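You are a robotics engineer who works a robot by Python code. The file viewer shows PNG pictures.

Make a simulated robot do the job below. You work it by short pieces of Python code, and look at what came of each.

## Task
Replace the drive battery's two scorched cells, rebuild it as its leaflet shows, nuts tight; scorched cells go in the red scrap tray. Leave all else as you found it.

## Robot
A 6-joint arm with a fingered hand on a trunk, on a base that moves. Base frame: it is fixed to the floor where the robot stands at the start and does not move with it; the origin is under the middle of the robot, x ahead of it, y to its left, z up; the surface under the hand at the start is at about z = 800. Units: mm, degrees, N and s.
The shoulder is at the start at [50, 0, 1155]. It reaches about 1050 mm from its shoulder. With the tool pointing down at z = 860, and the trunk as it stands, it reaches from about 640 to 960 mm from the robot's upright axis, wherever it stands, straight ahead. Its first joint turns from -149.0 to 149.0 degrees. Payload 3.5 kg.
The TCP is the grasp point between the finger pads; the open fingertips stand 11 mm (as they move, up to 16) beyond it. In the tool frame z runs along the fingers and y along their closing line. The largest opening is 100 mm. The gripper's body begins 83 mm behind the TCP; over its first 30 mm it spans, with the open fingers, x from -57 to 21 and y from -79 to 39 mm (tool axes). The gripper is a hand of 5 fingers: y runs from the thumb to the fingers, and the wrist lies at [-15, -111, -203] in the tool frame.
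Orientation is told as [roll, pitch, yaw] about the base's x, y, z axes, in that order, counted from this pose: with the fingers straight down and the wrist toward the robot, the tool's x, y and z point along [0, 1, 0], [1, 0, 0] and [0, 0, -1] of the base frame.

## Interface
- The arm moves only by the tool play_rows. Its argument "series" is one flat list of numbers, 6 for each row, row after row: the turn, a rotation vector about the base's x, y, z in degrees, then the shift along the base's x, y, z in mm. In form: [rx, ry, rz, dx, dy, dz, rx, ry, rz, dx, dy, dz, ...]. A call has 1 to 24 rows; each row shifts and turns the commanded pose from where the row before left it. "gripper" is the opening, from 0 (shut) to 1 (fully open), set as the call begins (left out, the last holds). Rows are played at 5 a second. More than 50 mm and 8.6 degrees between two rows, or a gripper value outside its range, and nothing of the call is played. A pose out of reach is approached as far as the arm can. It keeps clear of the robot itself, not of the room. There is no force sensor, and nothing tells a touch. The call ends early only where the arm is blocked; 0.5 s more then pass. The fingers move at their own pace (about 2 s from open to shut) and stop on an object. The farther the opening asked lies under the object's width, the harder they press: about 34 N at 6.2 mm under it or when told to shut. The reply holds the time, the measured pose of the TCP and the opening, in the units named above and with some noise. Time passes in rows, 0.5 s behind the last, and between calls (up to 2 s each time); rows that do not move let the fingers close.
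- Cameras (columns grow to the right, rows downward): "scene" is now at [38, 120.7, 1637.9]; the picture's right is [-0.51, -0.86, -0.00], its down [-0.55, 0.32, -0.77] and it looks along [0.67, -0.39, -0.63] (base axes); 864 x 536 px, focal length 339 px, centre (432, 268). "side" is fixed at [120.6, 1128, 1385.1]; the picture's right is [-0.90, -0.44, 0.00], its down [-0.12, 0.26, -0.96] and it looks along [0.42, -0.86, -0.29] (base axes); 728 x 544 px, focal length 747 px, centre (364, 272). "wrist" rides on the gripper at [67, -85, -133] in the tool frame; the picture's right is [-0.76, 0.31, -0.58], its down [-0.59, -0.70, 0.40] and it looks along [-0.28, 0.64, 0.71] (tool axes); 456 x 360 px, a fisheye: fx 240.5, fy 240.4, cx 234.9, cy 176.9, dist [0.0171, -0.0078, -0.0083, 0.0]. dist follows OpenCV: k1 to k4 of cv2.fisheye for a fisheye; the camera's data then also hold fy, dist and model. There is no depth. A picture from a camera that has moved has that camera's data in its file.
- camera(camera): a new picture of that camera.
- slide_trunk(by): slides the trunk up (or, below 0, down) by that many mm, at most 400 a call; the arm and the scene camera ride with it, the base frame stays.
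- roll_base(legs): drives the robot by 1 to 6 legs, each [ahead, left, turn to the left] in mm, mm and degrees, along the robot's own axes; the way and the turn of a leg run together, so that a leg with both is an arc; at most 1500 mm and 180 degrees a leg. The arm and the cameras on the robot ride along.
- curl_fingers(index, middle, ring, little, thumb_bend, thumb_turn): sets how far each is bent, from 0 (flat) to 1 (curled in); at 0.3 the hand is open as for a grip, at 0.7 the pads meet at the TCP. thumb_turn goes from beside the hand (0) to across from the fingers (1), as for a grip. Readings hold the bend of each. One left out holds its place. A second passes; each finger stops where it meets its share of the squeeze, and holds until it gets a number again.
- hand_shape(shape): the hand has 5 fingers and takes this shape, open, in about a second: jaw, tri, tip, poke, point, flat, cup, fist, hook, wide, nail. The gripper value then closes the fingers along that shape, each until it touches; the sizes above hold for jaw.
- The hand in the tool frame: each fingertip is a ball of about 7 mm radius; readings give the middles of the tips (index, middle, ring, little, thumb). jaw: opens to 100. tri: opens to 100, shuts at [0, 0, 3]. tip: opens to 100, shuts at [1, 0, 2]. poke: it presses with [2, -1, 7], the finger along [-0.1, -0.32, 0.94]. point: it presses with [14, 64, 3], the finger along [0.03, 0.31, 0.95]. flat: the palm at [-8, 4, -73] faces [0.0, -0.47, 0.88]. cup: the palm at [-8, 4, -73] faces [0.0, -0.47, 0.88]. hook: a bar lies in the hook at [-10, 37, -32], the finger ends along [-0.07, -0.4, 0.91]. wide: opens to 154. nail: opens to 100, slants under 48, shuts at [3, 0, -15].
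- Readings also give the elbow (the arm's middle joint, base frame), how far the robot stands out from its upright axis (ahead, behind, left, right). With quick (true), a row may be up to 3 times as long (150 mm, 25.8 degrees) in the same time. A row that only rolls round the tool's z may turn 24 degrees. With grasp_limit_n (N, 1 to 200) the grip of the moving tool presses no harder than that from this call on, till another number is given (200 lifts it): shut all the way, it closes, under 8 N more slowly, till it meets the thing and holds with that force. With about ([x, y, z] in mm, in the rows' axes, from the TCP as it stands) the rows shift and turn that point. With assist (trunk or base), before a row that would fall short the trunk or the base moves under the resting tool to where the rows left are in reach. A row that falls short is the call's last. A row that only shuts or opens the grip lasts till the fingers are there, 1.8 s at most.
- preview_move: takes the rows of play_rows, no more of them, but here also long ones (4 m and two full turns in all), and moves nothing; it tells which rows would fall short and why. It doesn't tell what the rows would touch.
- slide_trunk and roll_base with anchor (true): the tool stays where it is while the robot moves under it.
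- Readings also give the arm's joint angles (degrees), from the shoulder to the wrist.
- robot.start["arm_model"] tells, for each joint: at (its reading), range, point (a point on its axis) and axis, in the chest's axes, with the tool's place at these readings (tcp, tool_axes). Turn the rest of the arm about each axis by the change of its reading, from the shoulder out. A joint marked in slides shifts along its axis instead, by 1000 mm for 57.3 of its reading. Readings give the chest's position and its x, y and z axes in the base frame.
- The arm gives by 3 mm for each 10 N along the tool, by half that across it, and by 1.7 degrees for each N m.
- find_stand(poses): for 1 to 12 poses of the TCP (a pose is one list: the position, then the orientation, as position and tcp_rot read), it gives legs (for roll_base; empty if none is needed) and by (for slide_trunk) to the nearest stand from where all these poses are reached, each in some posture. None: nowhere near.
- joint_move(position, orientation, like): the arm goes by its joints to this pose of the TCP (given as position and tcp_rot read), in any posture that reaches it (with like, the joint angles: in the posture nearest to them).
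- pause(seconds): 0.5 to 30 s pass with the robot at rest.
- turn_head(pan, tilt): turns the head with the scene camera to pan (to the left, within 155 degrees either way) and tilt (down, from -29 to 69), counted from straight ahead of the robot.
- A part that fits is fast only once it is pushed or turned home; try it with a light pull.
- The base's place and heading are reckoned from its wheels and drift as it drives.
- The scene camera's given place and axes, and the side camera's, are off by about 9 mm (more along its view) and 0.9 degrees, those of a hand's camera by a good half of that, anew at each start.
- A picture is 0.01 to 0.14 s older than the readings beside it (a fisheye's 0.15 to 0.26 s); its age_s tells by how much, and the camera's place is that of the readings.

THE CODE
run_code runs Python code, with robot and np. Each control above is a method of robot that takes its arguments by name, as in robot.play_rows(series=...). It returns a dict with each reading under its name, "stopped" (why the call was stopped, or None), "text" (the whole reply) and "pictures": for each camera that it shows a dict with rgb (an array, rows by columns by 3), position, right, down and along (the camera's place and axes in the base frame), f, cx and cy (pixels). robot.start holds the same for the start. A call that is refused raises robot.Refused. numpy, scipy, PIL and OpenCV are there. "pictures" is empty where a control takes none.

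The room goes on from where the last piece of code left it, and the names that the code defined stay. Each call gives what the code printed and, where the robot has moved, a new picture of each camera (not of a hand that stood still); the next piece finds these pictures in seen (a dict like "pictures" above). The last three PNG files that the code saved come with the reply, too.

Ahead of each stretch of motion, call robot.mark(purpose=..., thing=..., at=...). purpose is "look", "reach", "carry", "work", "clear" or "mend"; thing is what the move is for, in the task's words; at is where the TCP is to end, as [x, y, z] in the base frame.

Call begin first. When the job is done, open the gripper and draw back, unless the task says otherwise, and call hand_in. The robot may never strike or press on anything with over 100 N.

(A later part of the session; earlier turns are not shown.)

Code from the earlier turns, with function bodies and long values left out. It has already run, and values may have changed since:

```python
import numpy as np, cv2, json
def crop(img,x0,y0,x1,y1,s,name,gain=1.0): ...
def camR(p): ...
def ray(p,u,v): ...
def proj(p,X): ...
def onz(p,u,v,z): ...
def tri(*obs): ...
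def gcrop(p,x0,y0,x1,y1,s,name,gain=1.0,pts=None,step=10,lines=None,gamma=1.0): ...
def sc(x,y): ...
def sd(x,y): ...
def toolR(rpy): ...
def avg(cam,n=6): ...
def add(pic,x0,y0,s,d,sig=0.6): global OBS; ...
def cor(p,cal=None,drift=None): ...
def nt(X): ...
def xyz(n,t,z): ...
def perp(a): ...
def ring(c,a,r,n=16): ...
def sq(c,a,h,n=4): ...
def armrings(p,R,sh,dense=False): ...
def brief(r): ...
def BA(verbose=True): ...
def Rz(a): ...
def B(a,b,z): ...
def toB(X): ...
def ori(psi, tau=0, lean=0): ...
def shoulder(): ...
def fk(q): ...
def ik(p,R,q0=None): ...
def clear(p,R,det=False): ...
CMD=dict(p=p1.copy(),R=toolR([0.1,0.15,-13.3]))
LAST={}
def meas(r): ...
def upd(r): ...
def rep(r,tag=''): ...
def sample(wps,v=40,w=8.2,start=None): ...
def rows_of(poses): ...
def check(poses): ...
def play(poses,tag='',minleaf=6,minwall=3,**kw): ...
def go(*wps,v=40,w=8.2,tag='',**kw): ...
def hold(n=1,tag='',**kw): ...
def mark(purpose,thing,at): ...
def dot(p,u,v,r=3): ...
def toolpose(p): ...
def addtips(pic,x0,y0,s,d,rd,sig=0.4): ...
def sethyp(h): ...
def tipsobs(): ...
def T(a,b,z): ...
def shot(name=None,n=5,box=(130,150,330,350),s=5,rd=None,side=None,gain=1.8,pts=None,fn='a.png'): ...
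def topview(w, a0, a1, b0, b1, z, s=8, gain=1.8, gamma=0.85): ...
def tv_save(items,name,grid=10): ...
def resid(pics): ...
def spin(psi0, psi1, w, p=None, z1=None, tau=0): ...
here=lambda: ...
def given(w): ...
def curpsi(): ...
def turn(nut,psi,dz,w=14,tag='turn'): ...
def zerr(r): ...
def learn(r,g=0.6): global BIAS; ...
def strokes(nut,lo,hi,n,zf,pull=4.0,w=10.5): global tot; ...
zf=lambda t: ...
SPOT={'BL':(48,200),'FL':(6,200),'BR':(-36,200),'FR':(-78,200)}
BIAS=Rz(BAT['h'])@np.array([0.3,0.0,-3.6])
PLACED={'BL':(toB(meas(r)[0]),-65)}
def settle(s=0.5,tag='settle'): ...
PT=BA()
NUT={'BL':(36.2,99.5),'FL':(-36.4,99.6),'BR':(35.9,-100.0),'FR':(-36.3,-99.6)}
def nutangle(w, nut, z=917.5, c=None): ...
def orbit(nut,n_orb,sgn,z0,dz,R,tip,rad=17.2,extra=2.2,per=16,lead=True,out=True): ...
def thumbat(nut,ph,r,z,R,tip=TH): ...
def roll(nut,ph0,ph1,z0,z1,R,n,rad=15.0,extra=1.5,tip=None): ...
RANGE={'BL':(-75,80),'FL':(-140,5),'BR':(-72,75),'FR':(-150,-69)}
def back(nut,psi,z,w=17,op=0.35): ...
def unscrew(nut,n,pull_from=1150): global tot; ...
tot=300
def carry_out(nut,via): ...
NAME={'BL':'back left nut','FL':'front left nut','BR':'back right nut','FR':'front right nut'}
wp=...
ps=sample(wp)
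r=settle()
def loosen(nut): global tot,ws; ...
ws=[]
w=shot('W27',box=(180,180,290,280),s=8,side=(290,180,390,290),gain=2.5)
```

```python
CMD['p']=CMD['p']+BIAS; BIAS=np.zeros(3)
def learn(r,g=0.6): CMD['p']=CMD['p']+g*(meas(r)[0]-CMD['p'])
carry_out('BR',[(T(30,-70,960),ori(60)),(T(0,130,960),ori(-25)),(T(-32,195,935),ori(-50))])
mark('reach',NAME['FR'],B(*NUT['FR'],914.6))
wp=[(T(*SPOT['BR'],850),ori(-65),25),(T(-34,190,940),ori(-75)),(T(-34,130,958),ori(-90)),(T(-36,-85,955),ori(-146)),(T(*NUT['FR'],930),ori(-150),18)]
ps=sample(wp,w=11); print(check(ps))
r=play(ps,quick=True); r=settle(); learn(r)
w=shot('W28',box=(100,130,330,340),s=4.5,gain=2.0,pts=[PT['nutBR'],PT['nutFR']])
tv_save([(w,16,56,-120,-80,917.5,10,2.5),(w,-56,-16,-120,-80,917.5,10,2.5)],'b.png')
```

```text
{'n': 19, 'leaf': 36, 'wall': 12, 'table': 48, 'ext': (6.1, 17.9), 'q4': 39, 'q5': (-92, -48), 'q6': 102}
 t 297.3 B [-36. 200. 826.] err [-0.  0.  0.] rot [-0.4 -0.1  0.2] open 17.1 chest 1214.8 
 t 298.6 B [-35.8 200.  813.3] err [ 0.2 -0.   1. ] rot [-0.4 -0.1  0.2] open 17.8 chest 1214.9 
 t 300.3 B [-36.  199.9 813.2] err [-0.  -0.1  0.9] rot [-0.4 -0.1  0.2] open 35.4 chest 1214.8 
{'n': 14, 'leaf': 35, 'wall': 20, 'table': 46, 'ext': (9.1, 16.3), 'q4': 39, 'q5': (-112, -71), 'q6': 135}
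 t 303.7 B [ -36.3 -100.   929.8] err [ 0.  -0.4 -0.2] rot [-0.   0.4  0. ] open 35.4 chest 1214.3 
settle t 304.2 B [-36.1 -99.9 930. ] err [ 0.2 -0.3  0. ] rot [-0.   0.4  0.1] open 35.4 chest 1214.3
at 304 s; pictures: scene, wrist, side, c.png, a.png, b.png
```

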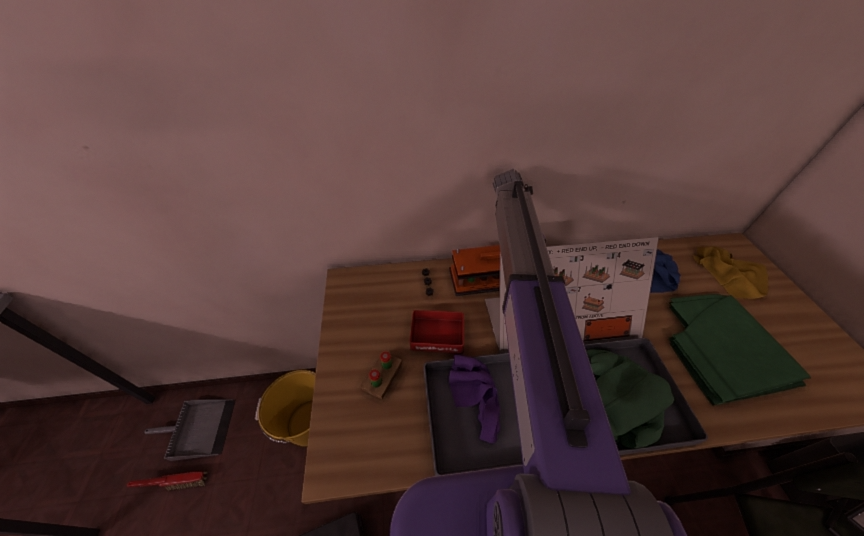

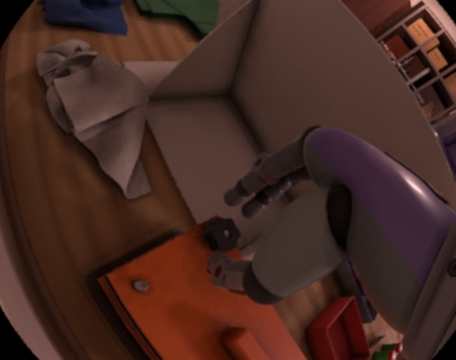

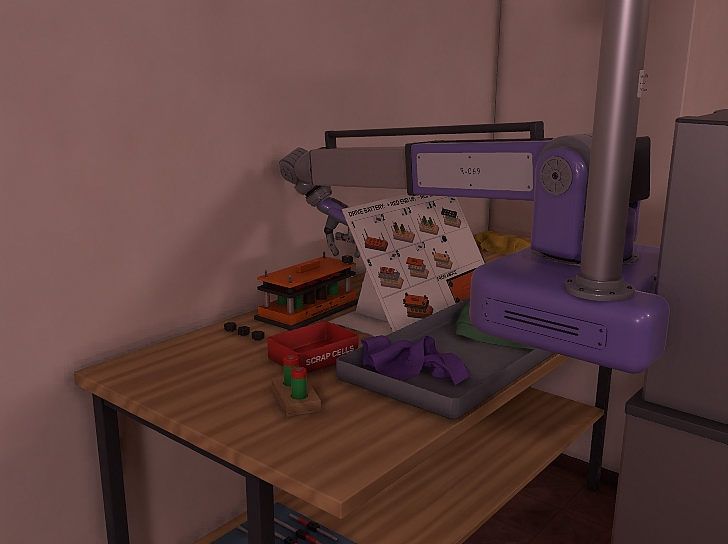

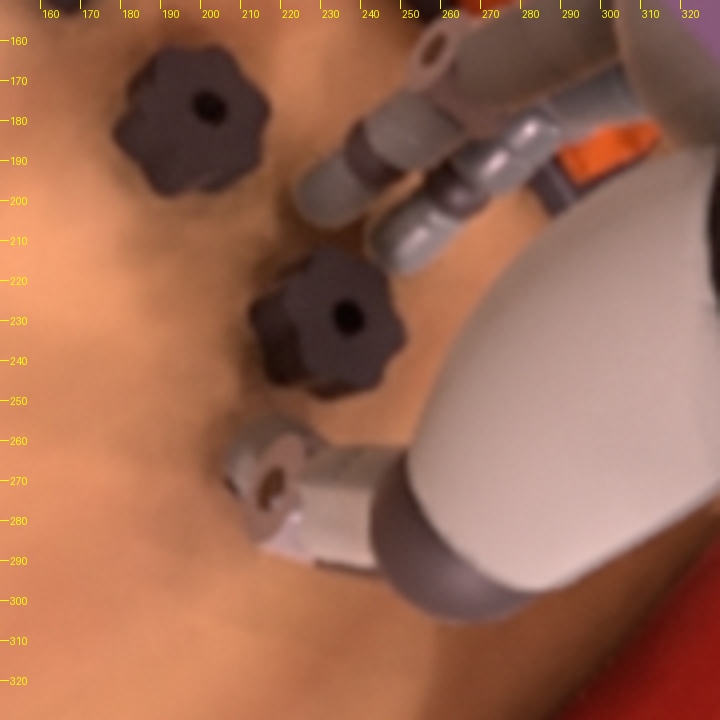

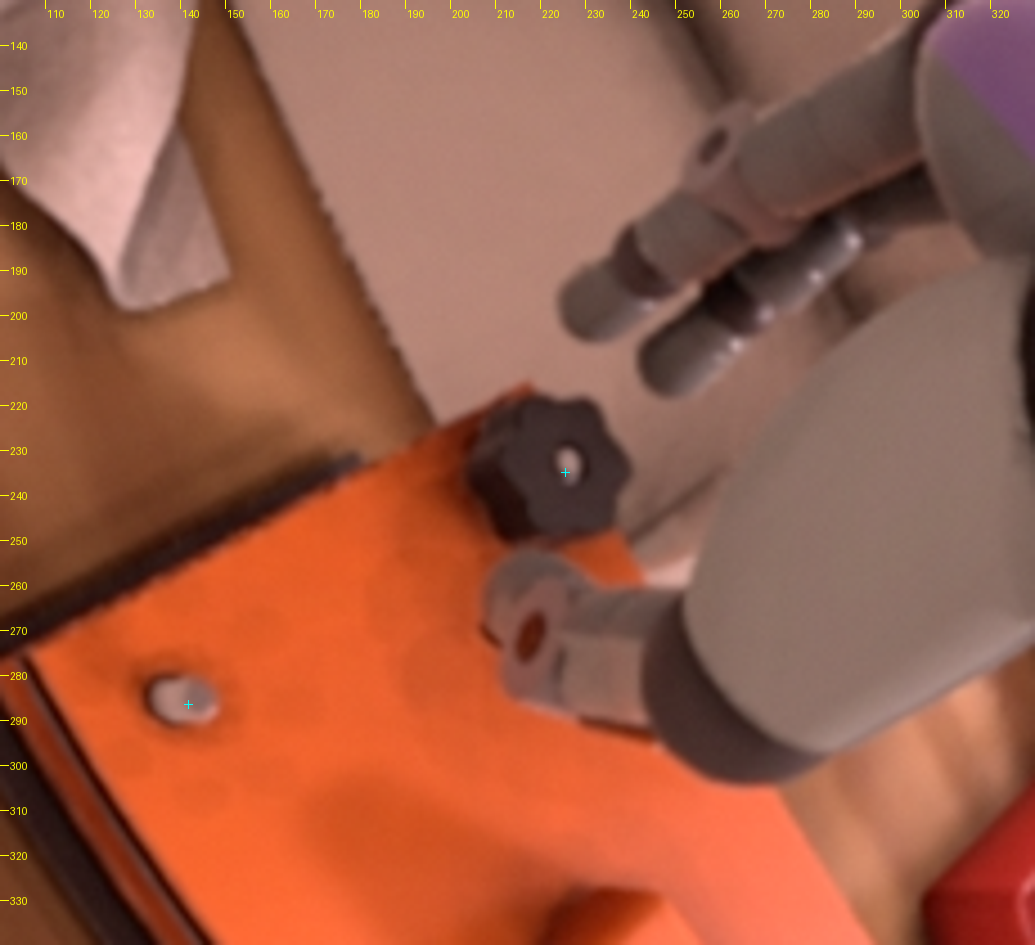

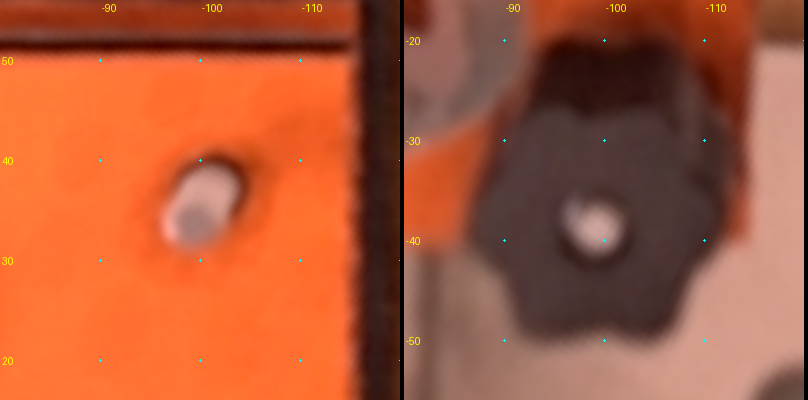

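```python
add('W28',100,130,4.5,dict(nutFR=(569,465),nutBR=(199,697)),0.4)
NUT['FR']=(-37.6,-99.3); RANGE['FR']=(-150,-68)
print(clear(B(*NUT['FR'],914),ori(-68)))
loosen('FR')
s=shot('W29',box=None,side=(270,150,400,290))
print(unscrew('FR',5))
w=shot('W29',box=(180,180,290,280),s=8,gain=2.5)
tv_save([(x,-53,-21,-116,-84,917.5,5,3.0) for x in ws],'b.png')
```

```text
{'leaf': 11, 'wall': 105, 'table': 136, 'ext': np.float64(8.0), 'q4': -34, 'q5': -63, 'q6': 67}
 t 305.1 B [-37.9 -99.7 913.7] err [-0.3 -0.4 -1.1] rot [-0.   0.4  0.1] open 35.4 chest 1214.3 
 t 309.0 B [ -38.4 -103.7  914.6] err [-0.8 -4.4 -0.6] rot [-0.2  0.3  0.2] open 12.1 chest 1214.9 
[[6.8, 15.3, 3.8], [-4.6, 12.4, 3.0], [-22.9, -20.0, -54.9], [-31.7, -17.3, -62.4], [2.9, -16.0, 3.3]]
  back t 312.0 B [-37.7 -99.1 915.6] err [-0.1  0.2  0.8] rot [-0.1  0.4 -0.1] open 35.3 chest 1213.3 
  turn t 315.3 B [-37.2 -99.8 915.7] err [ 0.4 -0.5  0.4] rot [-0.4  0.1  0. ] open 17.8 chest 1213.3 
total 154 rise 0.9
  back t 318.2 B [ -37.4 -100.2  915.5] err [ 0.2 -0.9  0.5] rot [ 0.   0.4 -0.1] open 36.8 chest 1213.3 
  turn t 322.1 B [ -37.5 -100.3  915.4] err [ 0.1 -1.  -0.1] rot [ 0.  -0.1  0. ] open 19.1 chest 1213.3 
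total 236 rise 0.4
  back t 325.0 B [-36.5 -98.9 914.7] err [ 1.1  0.4 -0.6] rot [-0.2  0.4 -0.2] open 35.0 chest 1213.3 
  turn t 328.3 B [ -39.1 -100.7  914.3] err [-1.5 -1.4 -1.5] rot [-0.5 -0.   0.1] open 17.4 chest 1214.4 
total 318 rise -1.0
  back t 331.4 B [-37.4 -99.7 914.7] err [ 0.2 -0.4 -0.8] rot [-0.3  0.4  0.2] open 33.7 chest 1213.6 
  turn t 334.7 B [ -37.4 -100.   915. ] err [ 0.2 -0.7 -1. ] rot [-0.4  0.2  0.2] open 18.4 chest 1213.6 
total 400 rise -0.5
  back t 337.5 B [-37.4 -98.6 915.5] err [ 0.2  0.7 -0.2] rot [-0.2 -0.1 -0.1] open 34.9 chest 1213.6 
  turn t 340.9 B [ -38.8 -100.5  916.8] err [-1.2 -1.2  0.6] rot [-0.6  0.1  0. ] open 14.5 chest 1214.8 
total 482 rise 1.1
None
at 341 s; pictures: scene, wrist, side, c.png, a.png, b.png
```

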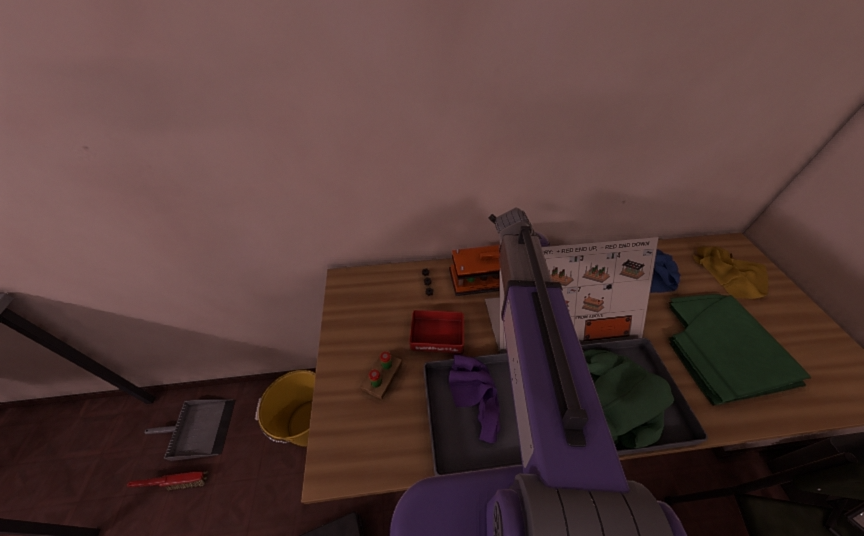

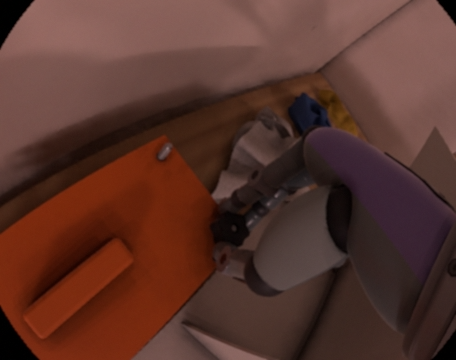

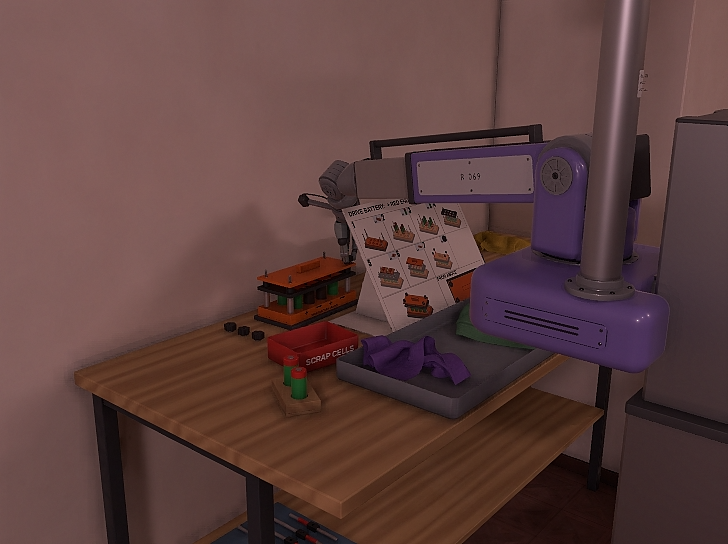

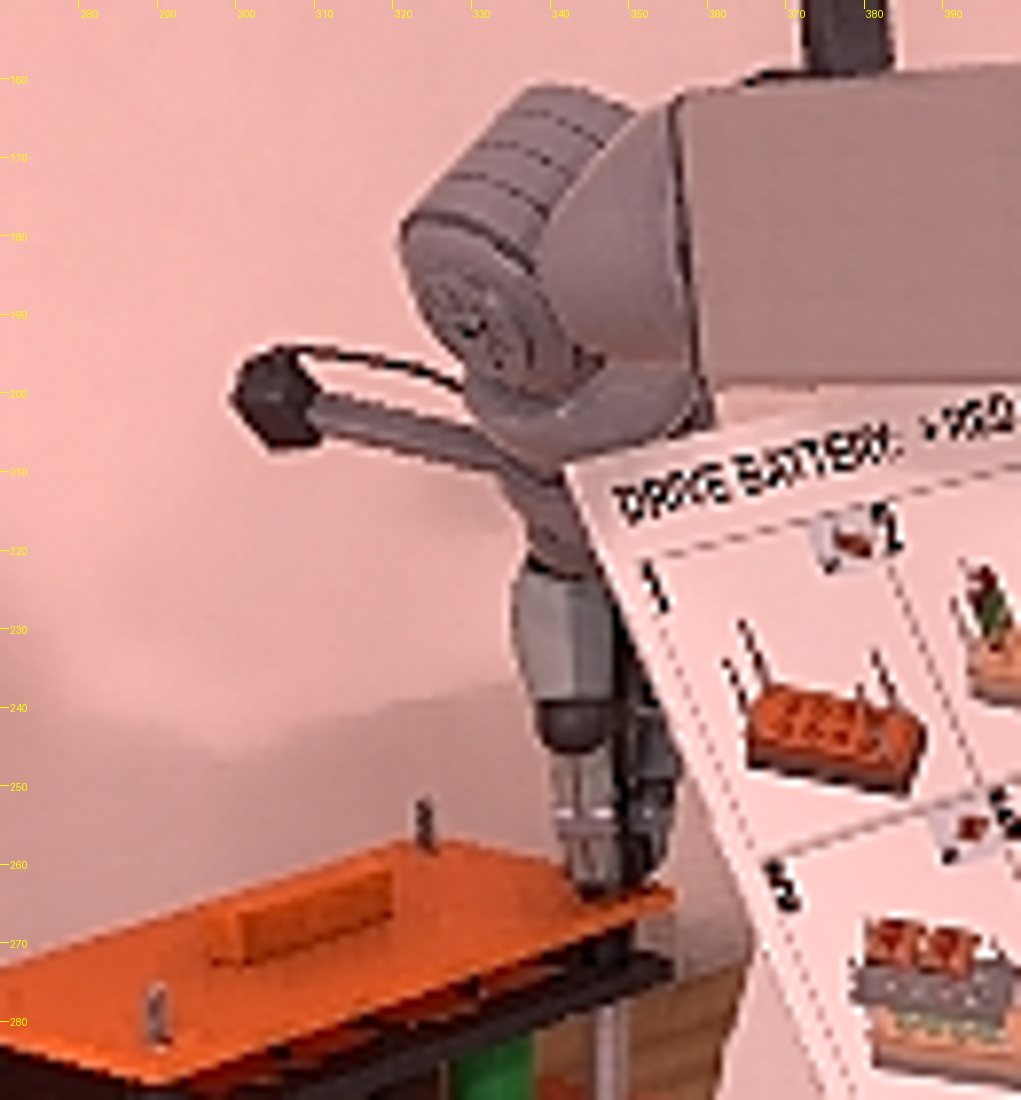

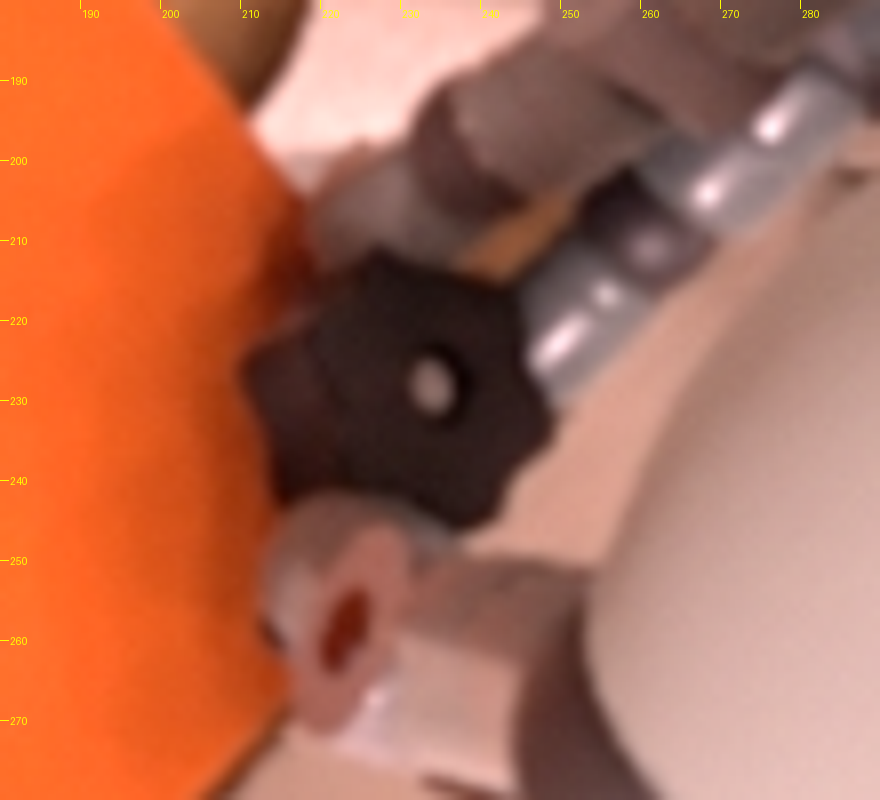

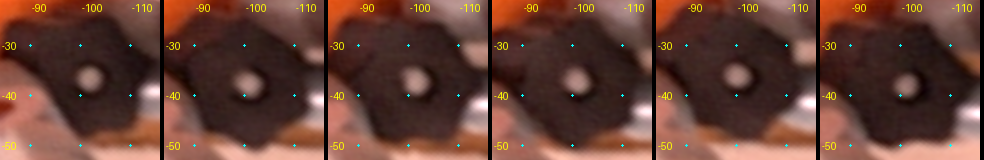

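```python
NUT['FR']=(-37.4,-99.6); RANGE['FR']=(-150,-69); ws=[]
print(unscrew('FR',15,pull_from=1310))
w=shot('W30',box=(180,180,290,280),s=8,gain=2.5,side=(290,200,380,290))
tv_save([(x,-53,-21,-116,-84,917.5,3.3,3.0) for x in ws],'b.png')
```

```text
back t 343.8 B [ -37.5 -100.5  916.4] err [-0.1 -0.9  0.5] rot [-0.2  0.2  0. ] open 35.2 chest 1214.8 
  turn t 347.2 B [ -39.7 -101.2  916.4] err [-2.3 -1.6 -0. ] rot [-0.4  0.   0.3] open 15.9 chest 1214.8 
total 563 rise 0.5
  back t 350.0 B [-37.6 -98.8 917. ] err [-0.2  0.8  0.8] rot [-0.1 -0.1  0. ] open 34.5 chest 1214.8 
  turn t 353.3 B [-37.4 -99.  916.7] err [0.  0.6 0. ] rot [-0.3 -0.1  0.5] open 17.5 chest 1214.8 
total 644 rise 0.5
  back t 357.0 B [ -37.6 -100.6  916.3] err [-0.2 -1.  -0.1] rot [-0.2  0.3  0.1] open 37.3 chest 1214.8 
  turn t 361.0 B [-37.7 -99.2 917.2] err [-0.3  0.4  0.3] rot [-0.   0.1 -0.2] open 17.0 chest 1214.8 
total 725 rise 0.8
  back t 363.9 B [-37.8 -97.  918. ] err [-0.4  2.6  1.4] rot [-0.1  0.2 -0.1] open 34.9 chest 1214.1 
  turn t 366.7 B [ -36.8 -100.9  917.5] err [ 0.6 -1.3  0.4] rot [-0.1  0.1  0.1] open 15.6 chest 1214.1 
total 806 rise 0.9
  back t 369.7 B [ -38.4 -100.5  916.8] err [-1.  -0.9 -0. ] rot [-0.1 -0.1  0.2] open 33.9 chest 1214.1 
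  turn t 372.9 B [ -36.3 -100.   917.4] err [ 1.1 -0.4  0.1] rot [-0.4  0.2  0.1] open 16.3 chest 1214.1 
total 887 rise 0.6
  back t 375.8 B [ -36.5 -100.3  917.7] err [ 0.9 -0.7  0.6] rot [-0.3  0.2 -0.1] open 34.9 chest 1214.1 
  turn t 379.2 B [ -37.9 -100.5  917.6] err [-0.5 -0.9  0. ] rot [-0.5 -0.1  0.2] open 17.7 chest 1214.1 
total 968 rise 0.5
  back t 382.1 B [-37.7 -99.6 918. ] err [-0.3 -0.   0.7] rot [-0.2  0.3  0.1] open 36.8 chest 1214.1 
  turn t 385.6 B [-38.8 -99.6 917.6] err [-1.4 -0.  -0.2] rot [-0.   0.1  0.3] open 16.5 chest 1215.2 
total 1049 rise 0.3
  back t 388.5 B [-38.1 -99.3 918.2] err [-0.7  0.3  0.7] rot [-0.1  0.  -0.1] open 34.3 chest 1215.1 
  turn t 392.0 B [-38.1 -99.8 917.9] err [-0.7 -0.2 -0.1] rot [-0.4  0.1  0.2] open 17.6 chest 1215.1 
total 1130 rise 0.4
  back t 394.8 B [-37.6 -99.9 917.4] err [-0.2 -0.3 -0.3] rot [-0.5 -0.1 -0.2] open 37.3 chest 1215.1 
  turn t 398.3 B [-37.9 -99.6 918.1] err [-0.5  0.  -0.1] rot [-0.1  0.2 -0.2] open 18.7 chest 1215.1 
total 1211 rise 0.4
  back t 401.2 B [-37.8 -99.4 918.6] err [-0.4  0.2  0.6] rot [-0.3  0.1  0. ] open 35.1 chest 1215.1 
  turn t 404.4 B [ -37.9 -100.5  918.1] err [-0.5 -0.9 -0.4] rot [-0.4  0.4  0.2] open 16.1 chest 1214.5 
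total 1292 rise 0.1
  back t 407.2 B [ -35.9 -100.2  918.3] err [ 1.5 -0.6  0.1] rot [-0.3  0.4 -0.2] open 35.0 chest 1215.0 
  turn t 410.6 B [-37.8 -99.8 920.3] err [-0.4 -0.2 -1.9] rot [-0.4  0.2  0.2] open 16.5 chest 1214.9 
total 1373 rise 2.1
  back t 413.4 B [-38.1 -99.3 918.6] err [-0.7  0.3  0.2] rot [-0.1 -0.  -0.2] open 35.4 chest 1215.0 
  turn t 416.5 B [-37.4 -97.7 922. ] err [-0.   1.9 -0.4] rot [-0.2  0.2  0.1] open 17.2 chest 1215.1 
total 1454 rise 3.6
free
at 417 s; pictures: scene, wrist, side, a.png, c.png, b.png
```

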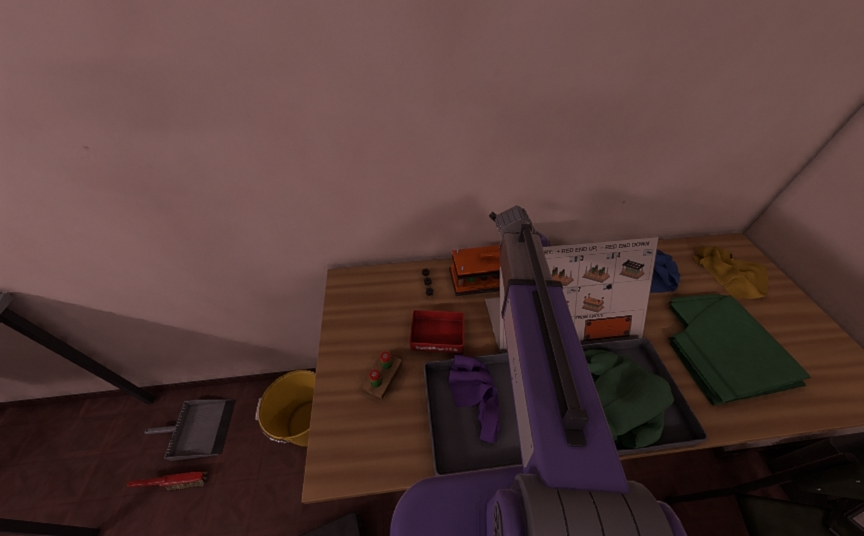

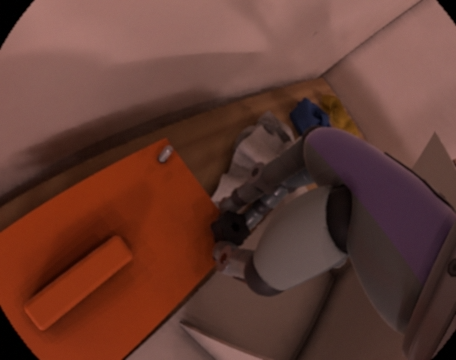

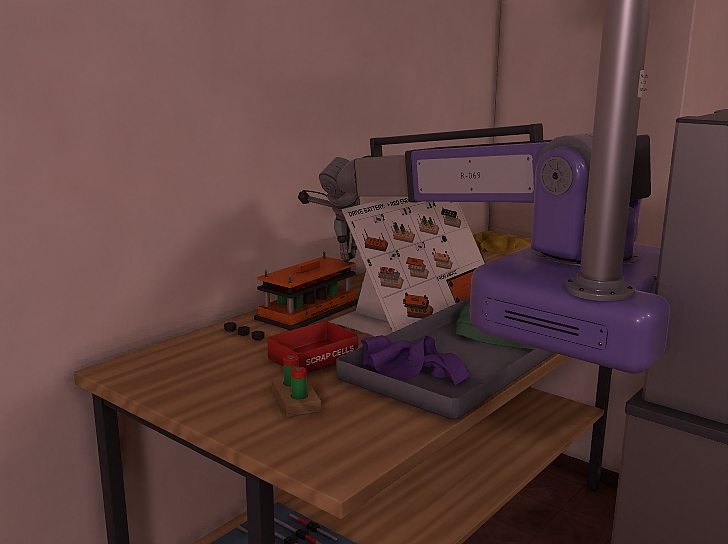

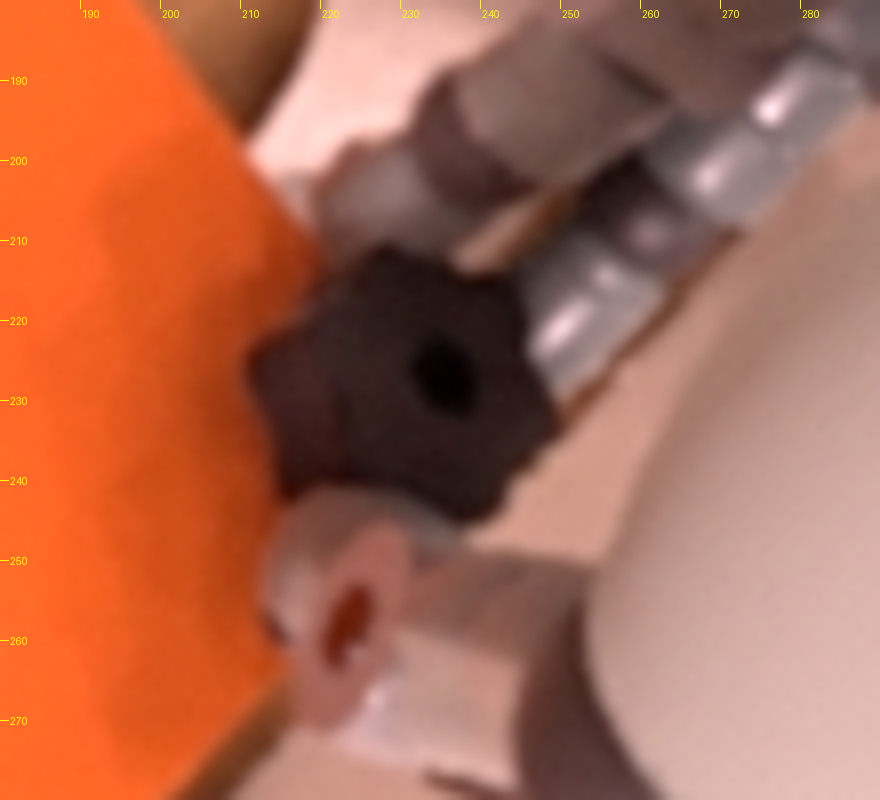

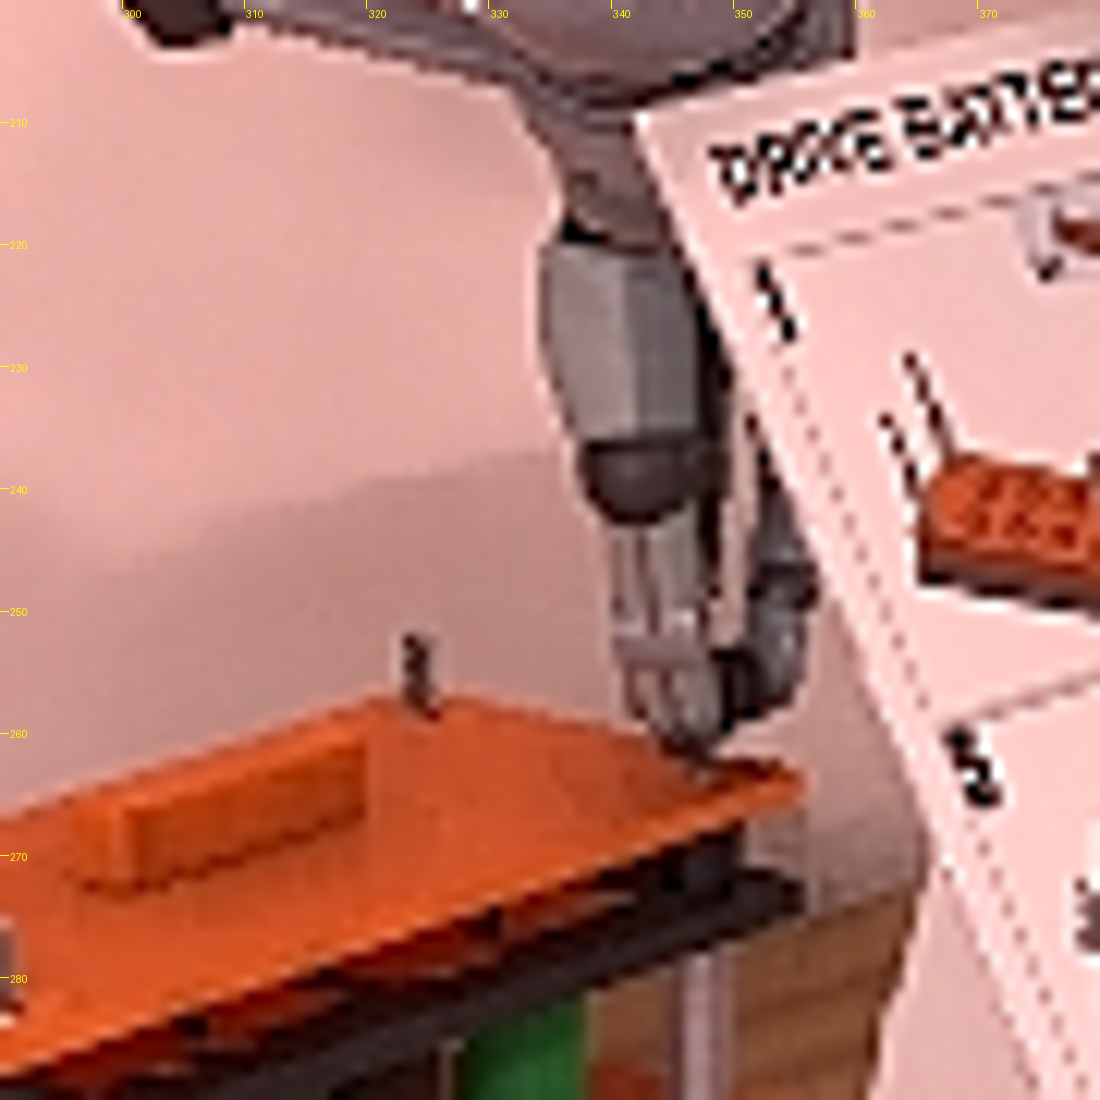

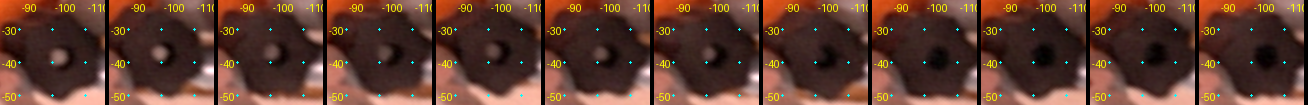

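```python
mark('carry',NAME['FR'],B(*SPOT['FR'],812.5))
p=CMD['p'].copy(); z0=LAST['position'][2]
r=play([(p+[0,0,d],CMD['R']) for d in(2,4.5,4.5)]); dz=r['position'][2]-z0; print(dz)
if dz>3:
    carry_out('FR',[(T(-36,-70,960),ori(-69)),(T(-50,130,960),ori(-66)),(T(-74,195,935),ori(-64))])
    print(PLACED)
for tau in (0,5,8,10,12,15):
    print(tau,[(psi,b,clear(B(0,b,913),ori(psi,tau))['leaf']) for psi in (0,) for b in(0,8,16)])
```

```text
t 417.3 B [-38.5 -99.9 926.4] err [-1.1 -0.3 -0.5] rot [-0.3  0.2 -0.1] open 15.3 chest 1215.0 
4.399999999999977
{'n': 15, 'leaf': 9, 'wall': 102, 'table': 48, 'ext': (6.0, 8.0), 'q4': 39, 'q5': (-78, -65), 'q6': 95}
 t 421.6 B [-78.6 199.7 825. ] err [-0.6 -0.3 -1. ] rot [0.  0.1 0. ] open 14.9 chest 1214.3 
 t 422.6 B [-78.  200.3 813.7] err [0.  0.3 1.4] rot [-0.   0.1 -0.1] open 14.8 chest 1214.4 
 t 424.3 B [-77.8 200.6 812.7] err [0.2 0.6 0.4] rot [0.  0.1 0. ] open 37.3 chest 1214.3 
{'BL': (array([ 48. , 200.9, 811.5]), -65), 'FL': (array([  6.4, 199.5, 813. ]), -65), 'BR': (array([-36. , 199.9, 813.2]), -65), 'FR': (array([-77.8, 200.6, 812.7]), -65)}
0 [(0, 0, 10), (0, 8, 10), (0, 16, 10)]
5 [(0, 0, 27), (0, 8, 27), (0, 16, 26)]
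8 [(0, 0, 31), (0, 8, 31), (0, 16, 31)]
10 [(0, 0, 35), (0, 8, 35), (0, 16, 35)]
12 [(0, 0, 37), (0, 8, 37), (0, 16, 37)]
15 [(0, 0, 41), (0, 8, 41), (0, 16, 41)]
at 424 s; pictures: scene, wrist, side, c.png
```

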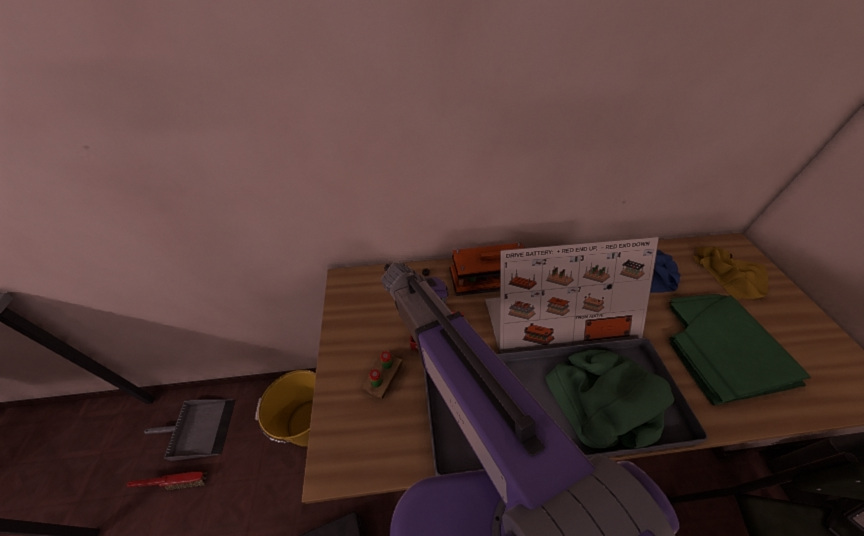

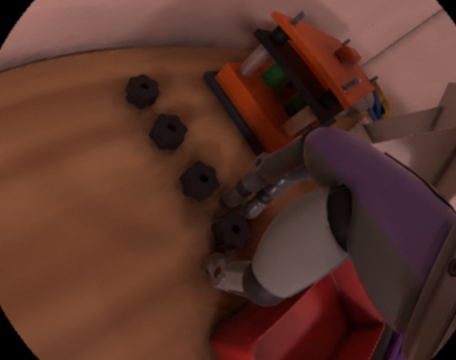

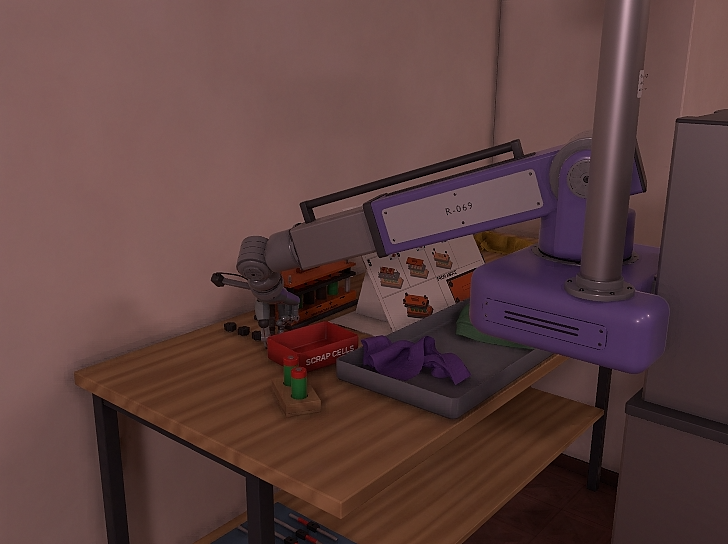

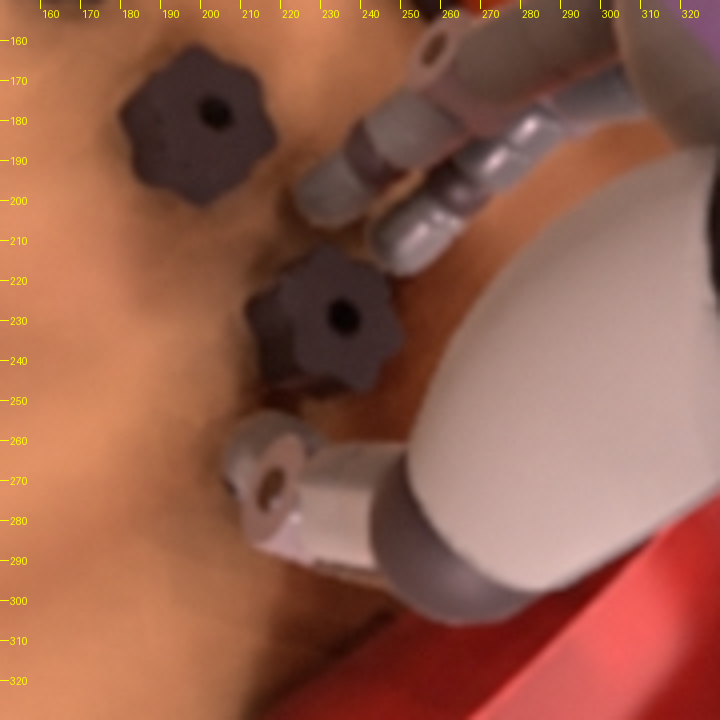

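```python
mark('reach','lid',B(-0.7,0,914.5))
wp=[(T(*SPOT['FR'],850),ori(-65),25),(T(-70,195,935),ori(-55)),(T(-40,130,958),ori(-30)),(T(-1,10,955),ori(0,2)),(T(-0.7,0,935),ori(0,2),18)]
ps=sample(wp,w=11); print(check(ps))
r=play(ps,quick=True,gripper=0.36); r=settle(); learn(r)
w=shot('W31',box=(60,100,400,360),s=3.5,gain=2.0,pts=[PT[k] for k in('nutBR','nutFR','nutBL','nutFL','hBL','hFL','hBR','hFR')])
tv_save([(w,-65,65,-60,130,917.5,5,2.0),(w,-65,65,60,130,901.3,5,2.0)],'b.png')
```

```text
{'n': 12, 'leaf': 25, 'wall': 70, 'table': 46, 'ext': (4.2, 7.4), 'q4': 39, 'q5': (-73, -49), 'q6': 95}
 t 427.2 B [  1.4  -0.1 934.8] err [ 2.1 -0.1 -0.2] rot [-0.1 -0.2  0.1] open 36.7 chest 1215.4 
settle t 427.7 B [  1.4  -0.1 934.8] err [ 2.1 -0.1 -0.2] rot [-0.1 -0.2  0. ] open 36.7 chest 1215.4
at 428 s; pictures: scene, wrist, side, a.png, b.png
```

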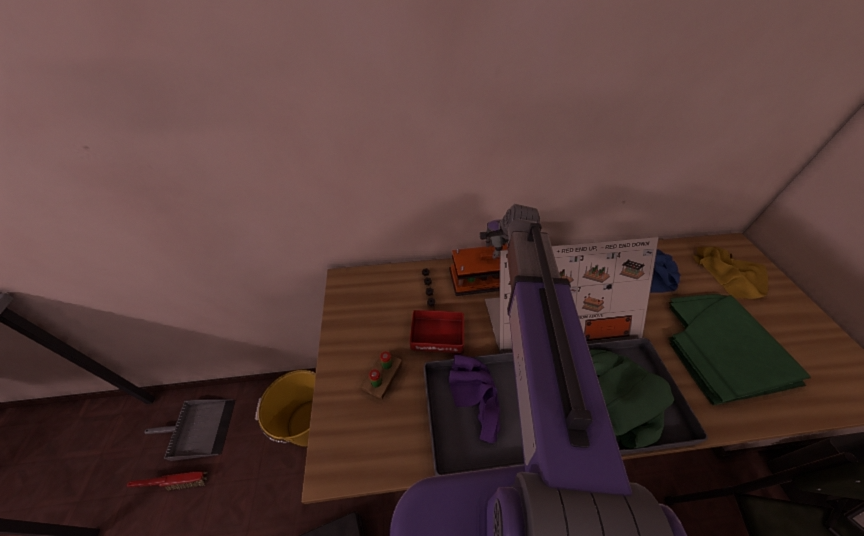

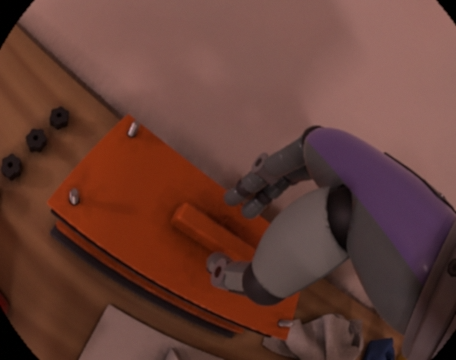

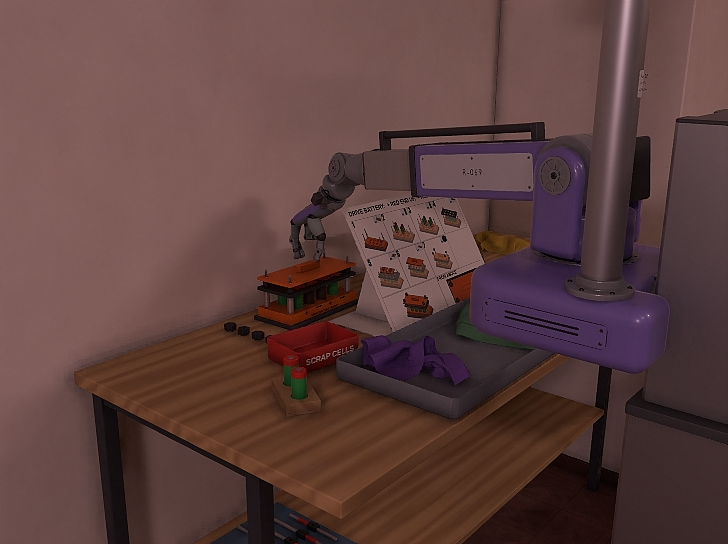

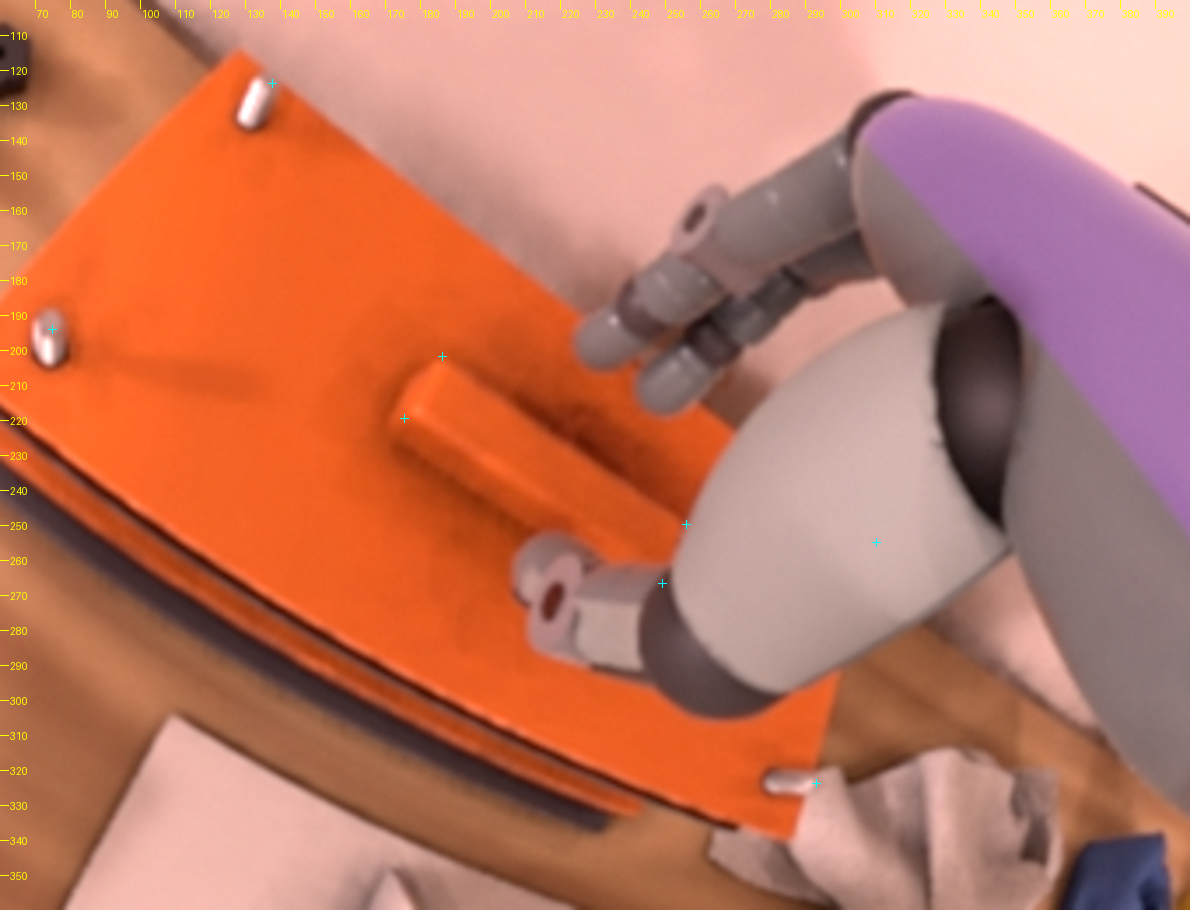

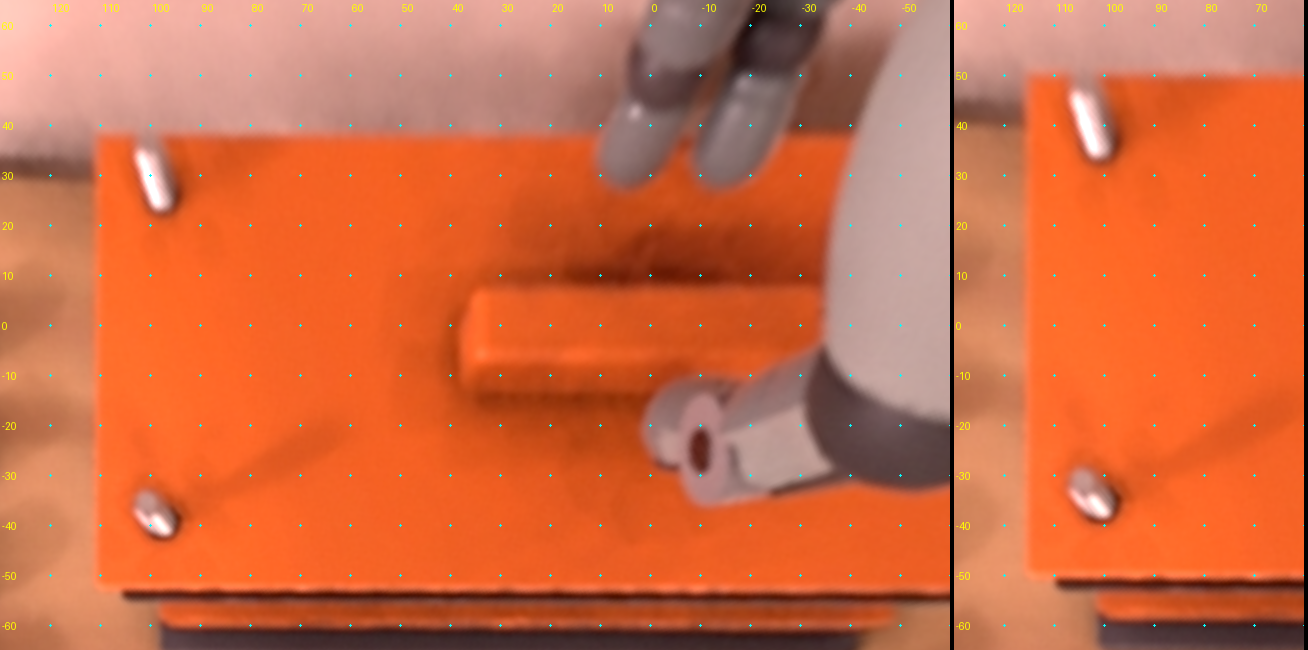

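```python
r=go((T(0,0,914.8),ori(0,2),10)); learn(r,0.5)
r=play([(T(0.3,0,914.8),ori(0,2))]*4,gripper=0.0,grasp_limit_n=18); print(r['fingertips'])
r=settle(); LIDGRIP=dict(r=dict(r))
w=shot('LID0',box=(30,100,330,360),s=3.5,gain=2.0,fn='c.png')
mark('carry','lid',B(50,405,818))
p=CMD['p'].copy()
r=play([(p+[0,0,d],CMD['R']) for d in(1.5,4,8,8)]); print(r['fingertips'])
w=shot('LID1',box=(30,100,330,360),s=3.5,gain=2.0,side=(240,220,380,335))
```

```text
t 428.7 B [ -1.6   0.6 917.1] err [-1.6  0.6  2.3] rot [-0.1 -0.2  0.1] open 36.7 chest 1215.4 
 t 430.0 B [ -0.5  -0.6 914.9] err [-0.8 -0.6  0.1] rot [-0.1 -0.2  0. ] open 16.6 chest 1215.4 
[[8.8, 14.7, 2.7], [-9.3, 12.7, 4.0], [-22.9, -15.5, -40.8], [-32.8, -16.2, -49.4], [0.4, -15.9, 3.0]]
settle t 430.5 B [ -0.5  -0.5 914.5] err [-0.8 -0.5 -0.3] rot [-0.1 -0.2  0.1] open 15.4 chest 1215.4 
 t 431.6 B [  1.1   0.  921.9] err [ 0.8  0.  -0.9] rot [-0.1 -0.1  0.1] open 13.7 chest 1215.4 
[[7.7, 12.9, 3.5], [-10.2, 12.9, 3.1], [-23.2, -20.8, -53.4], [-32.5, -16.9, -61.8], [-0.5, -12.7, 2.2]]
at 432 s; pictures: scene, wrist, side, a.png, c.png
```

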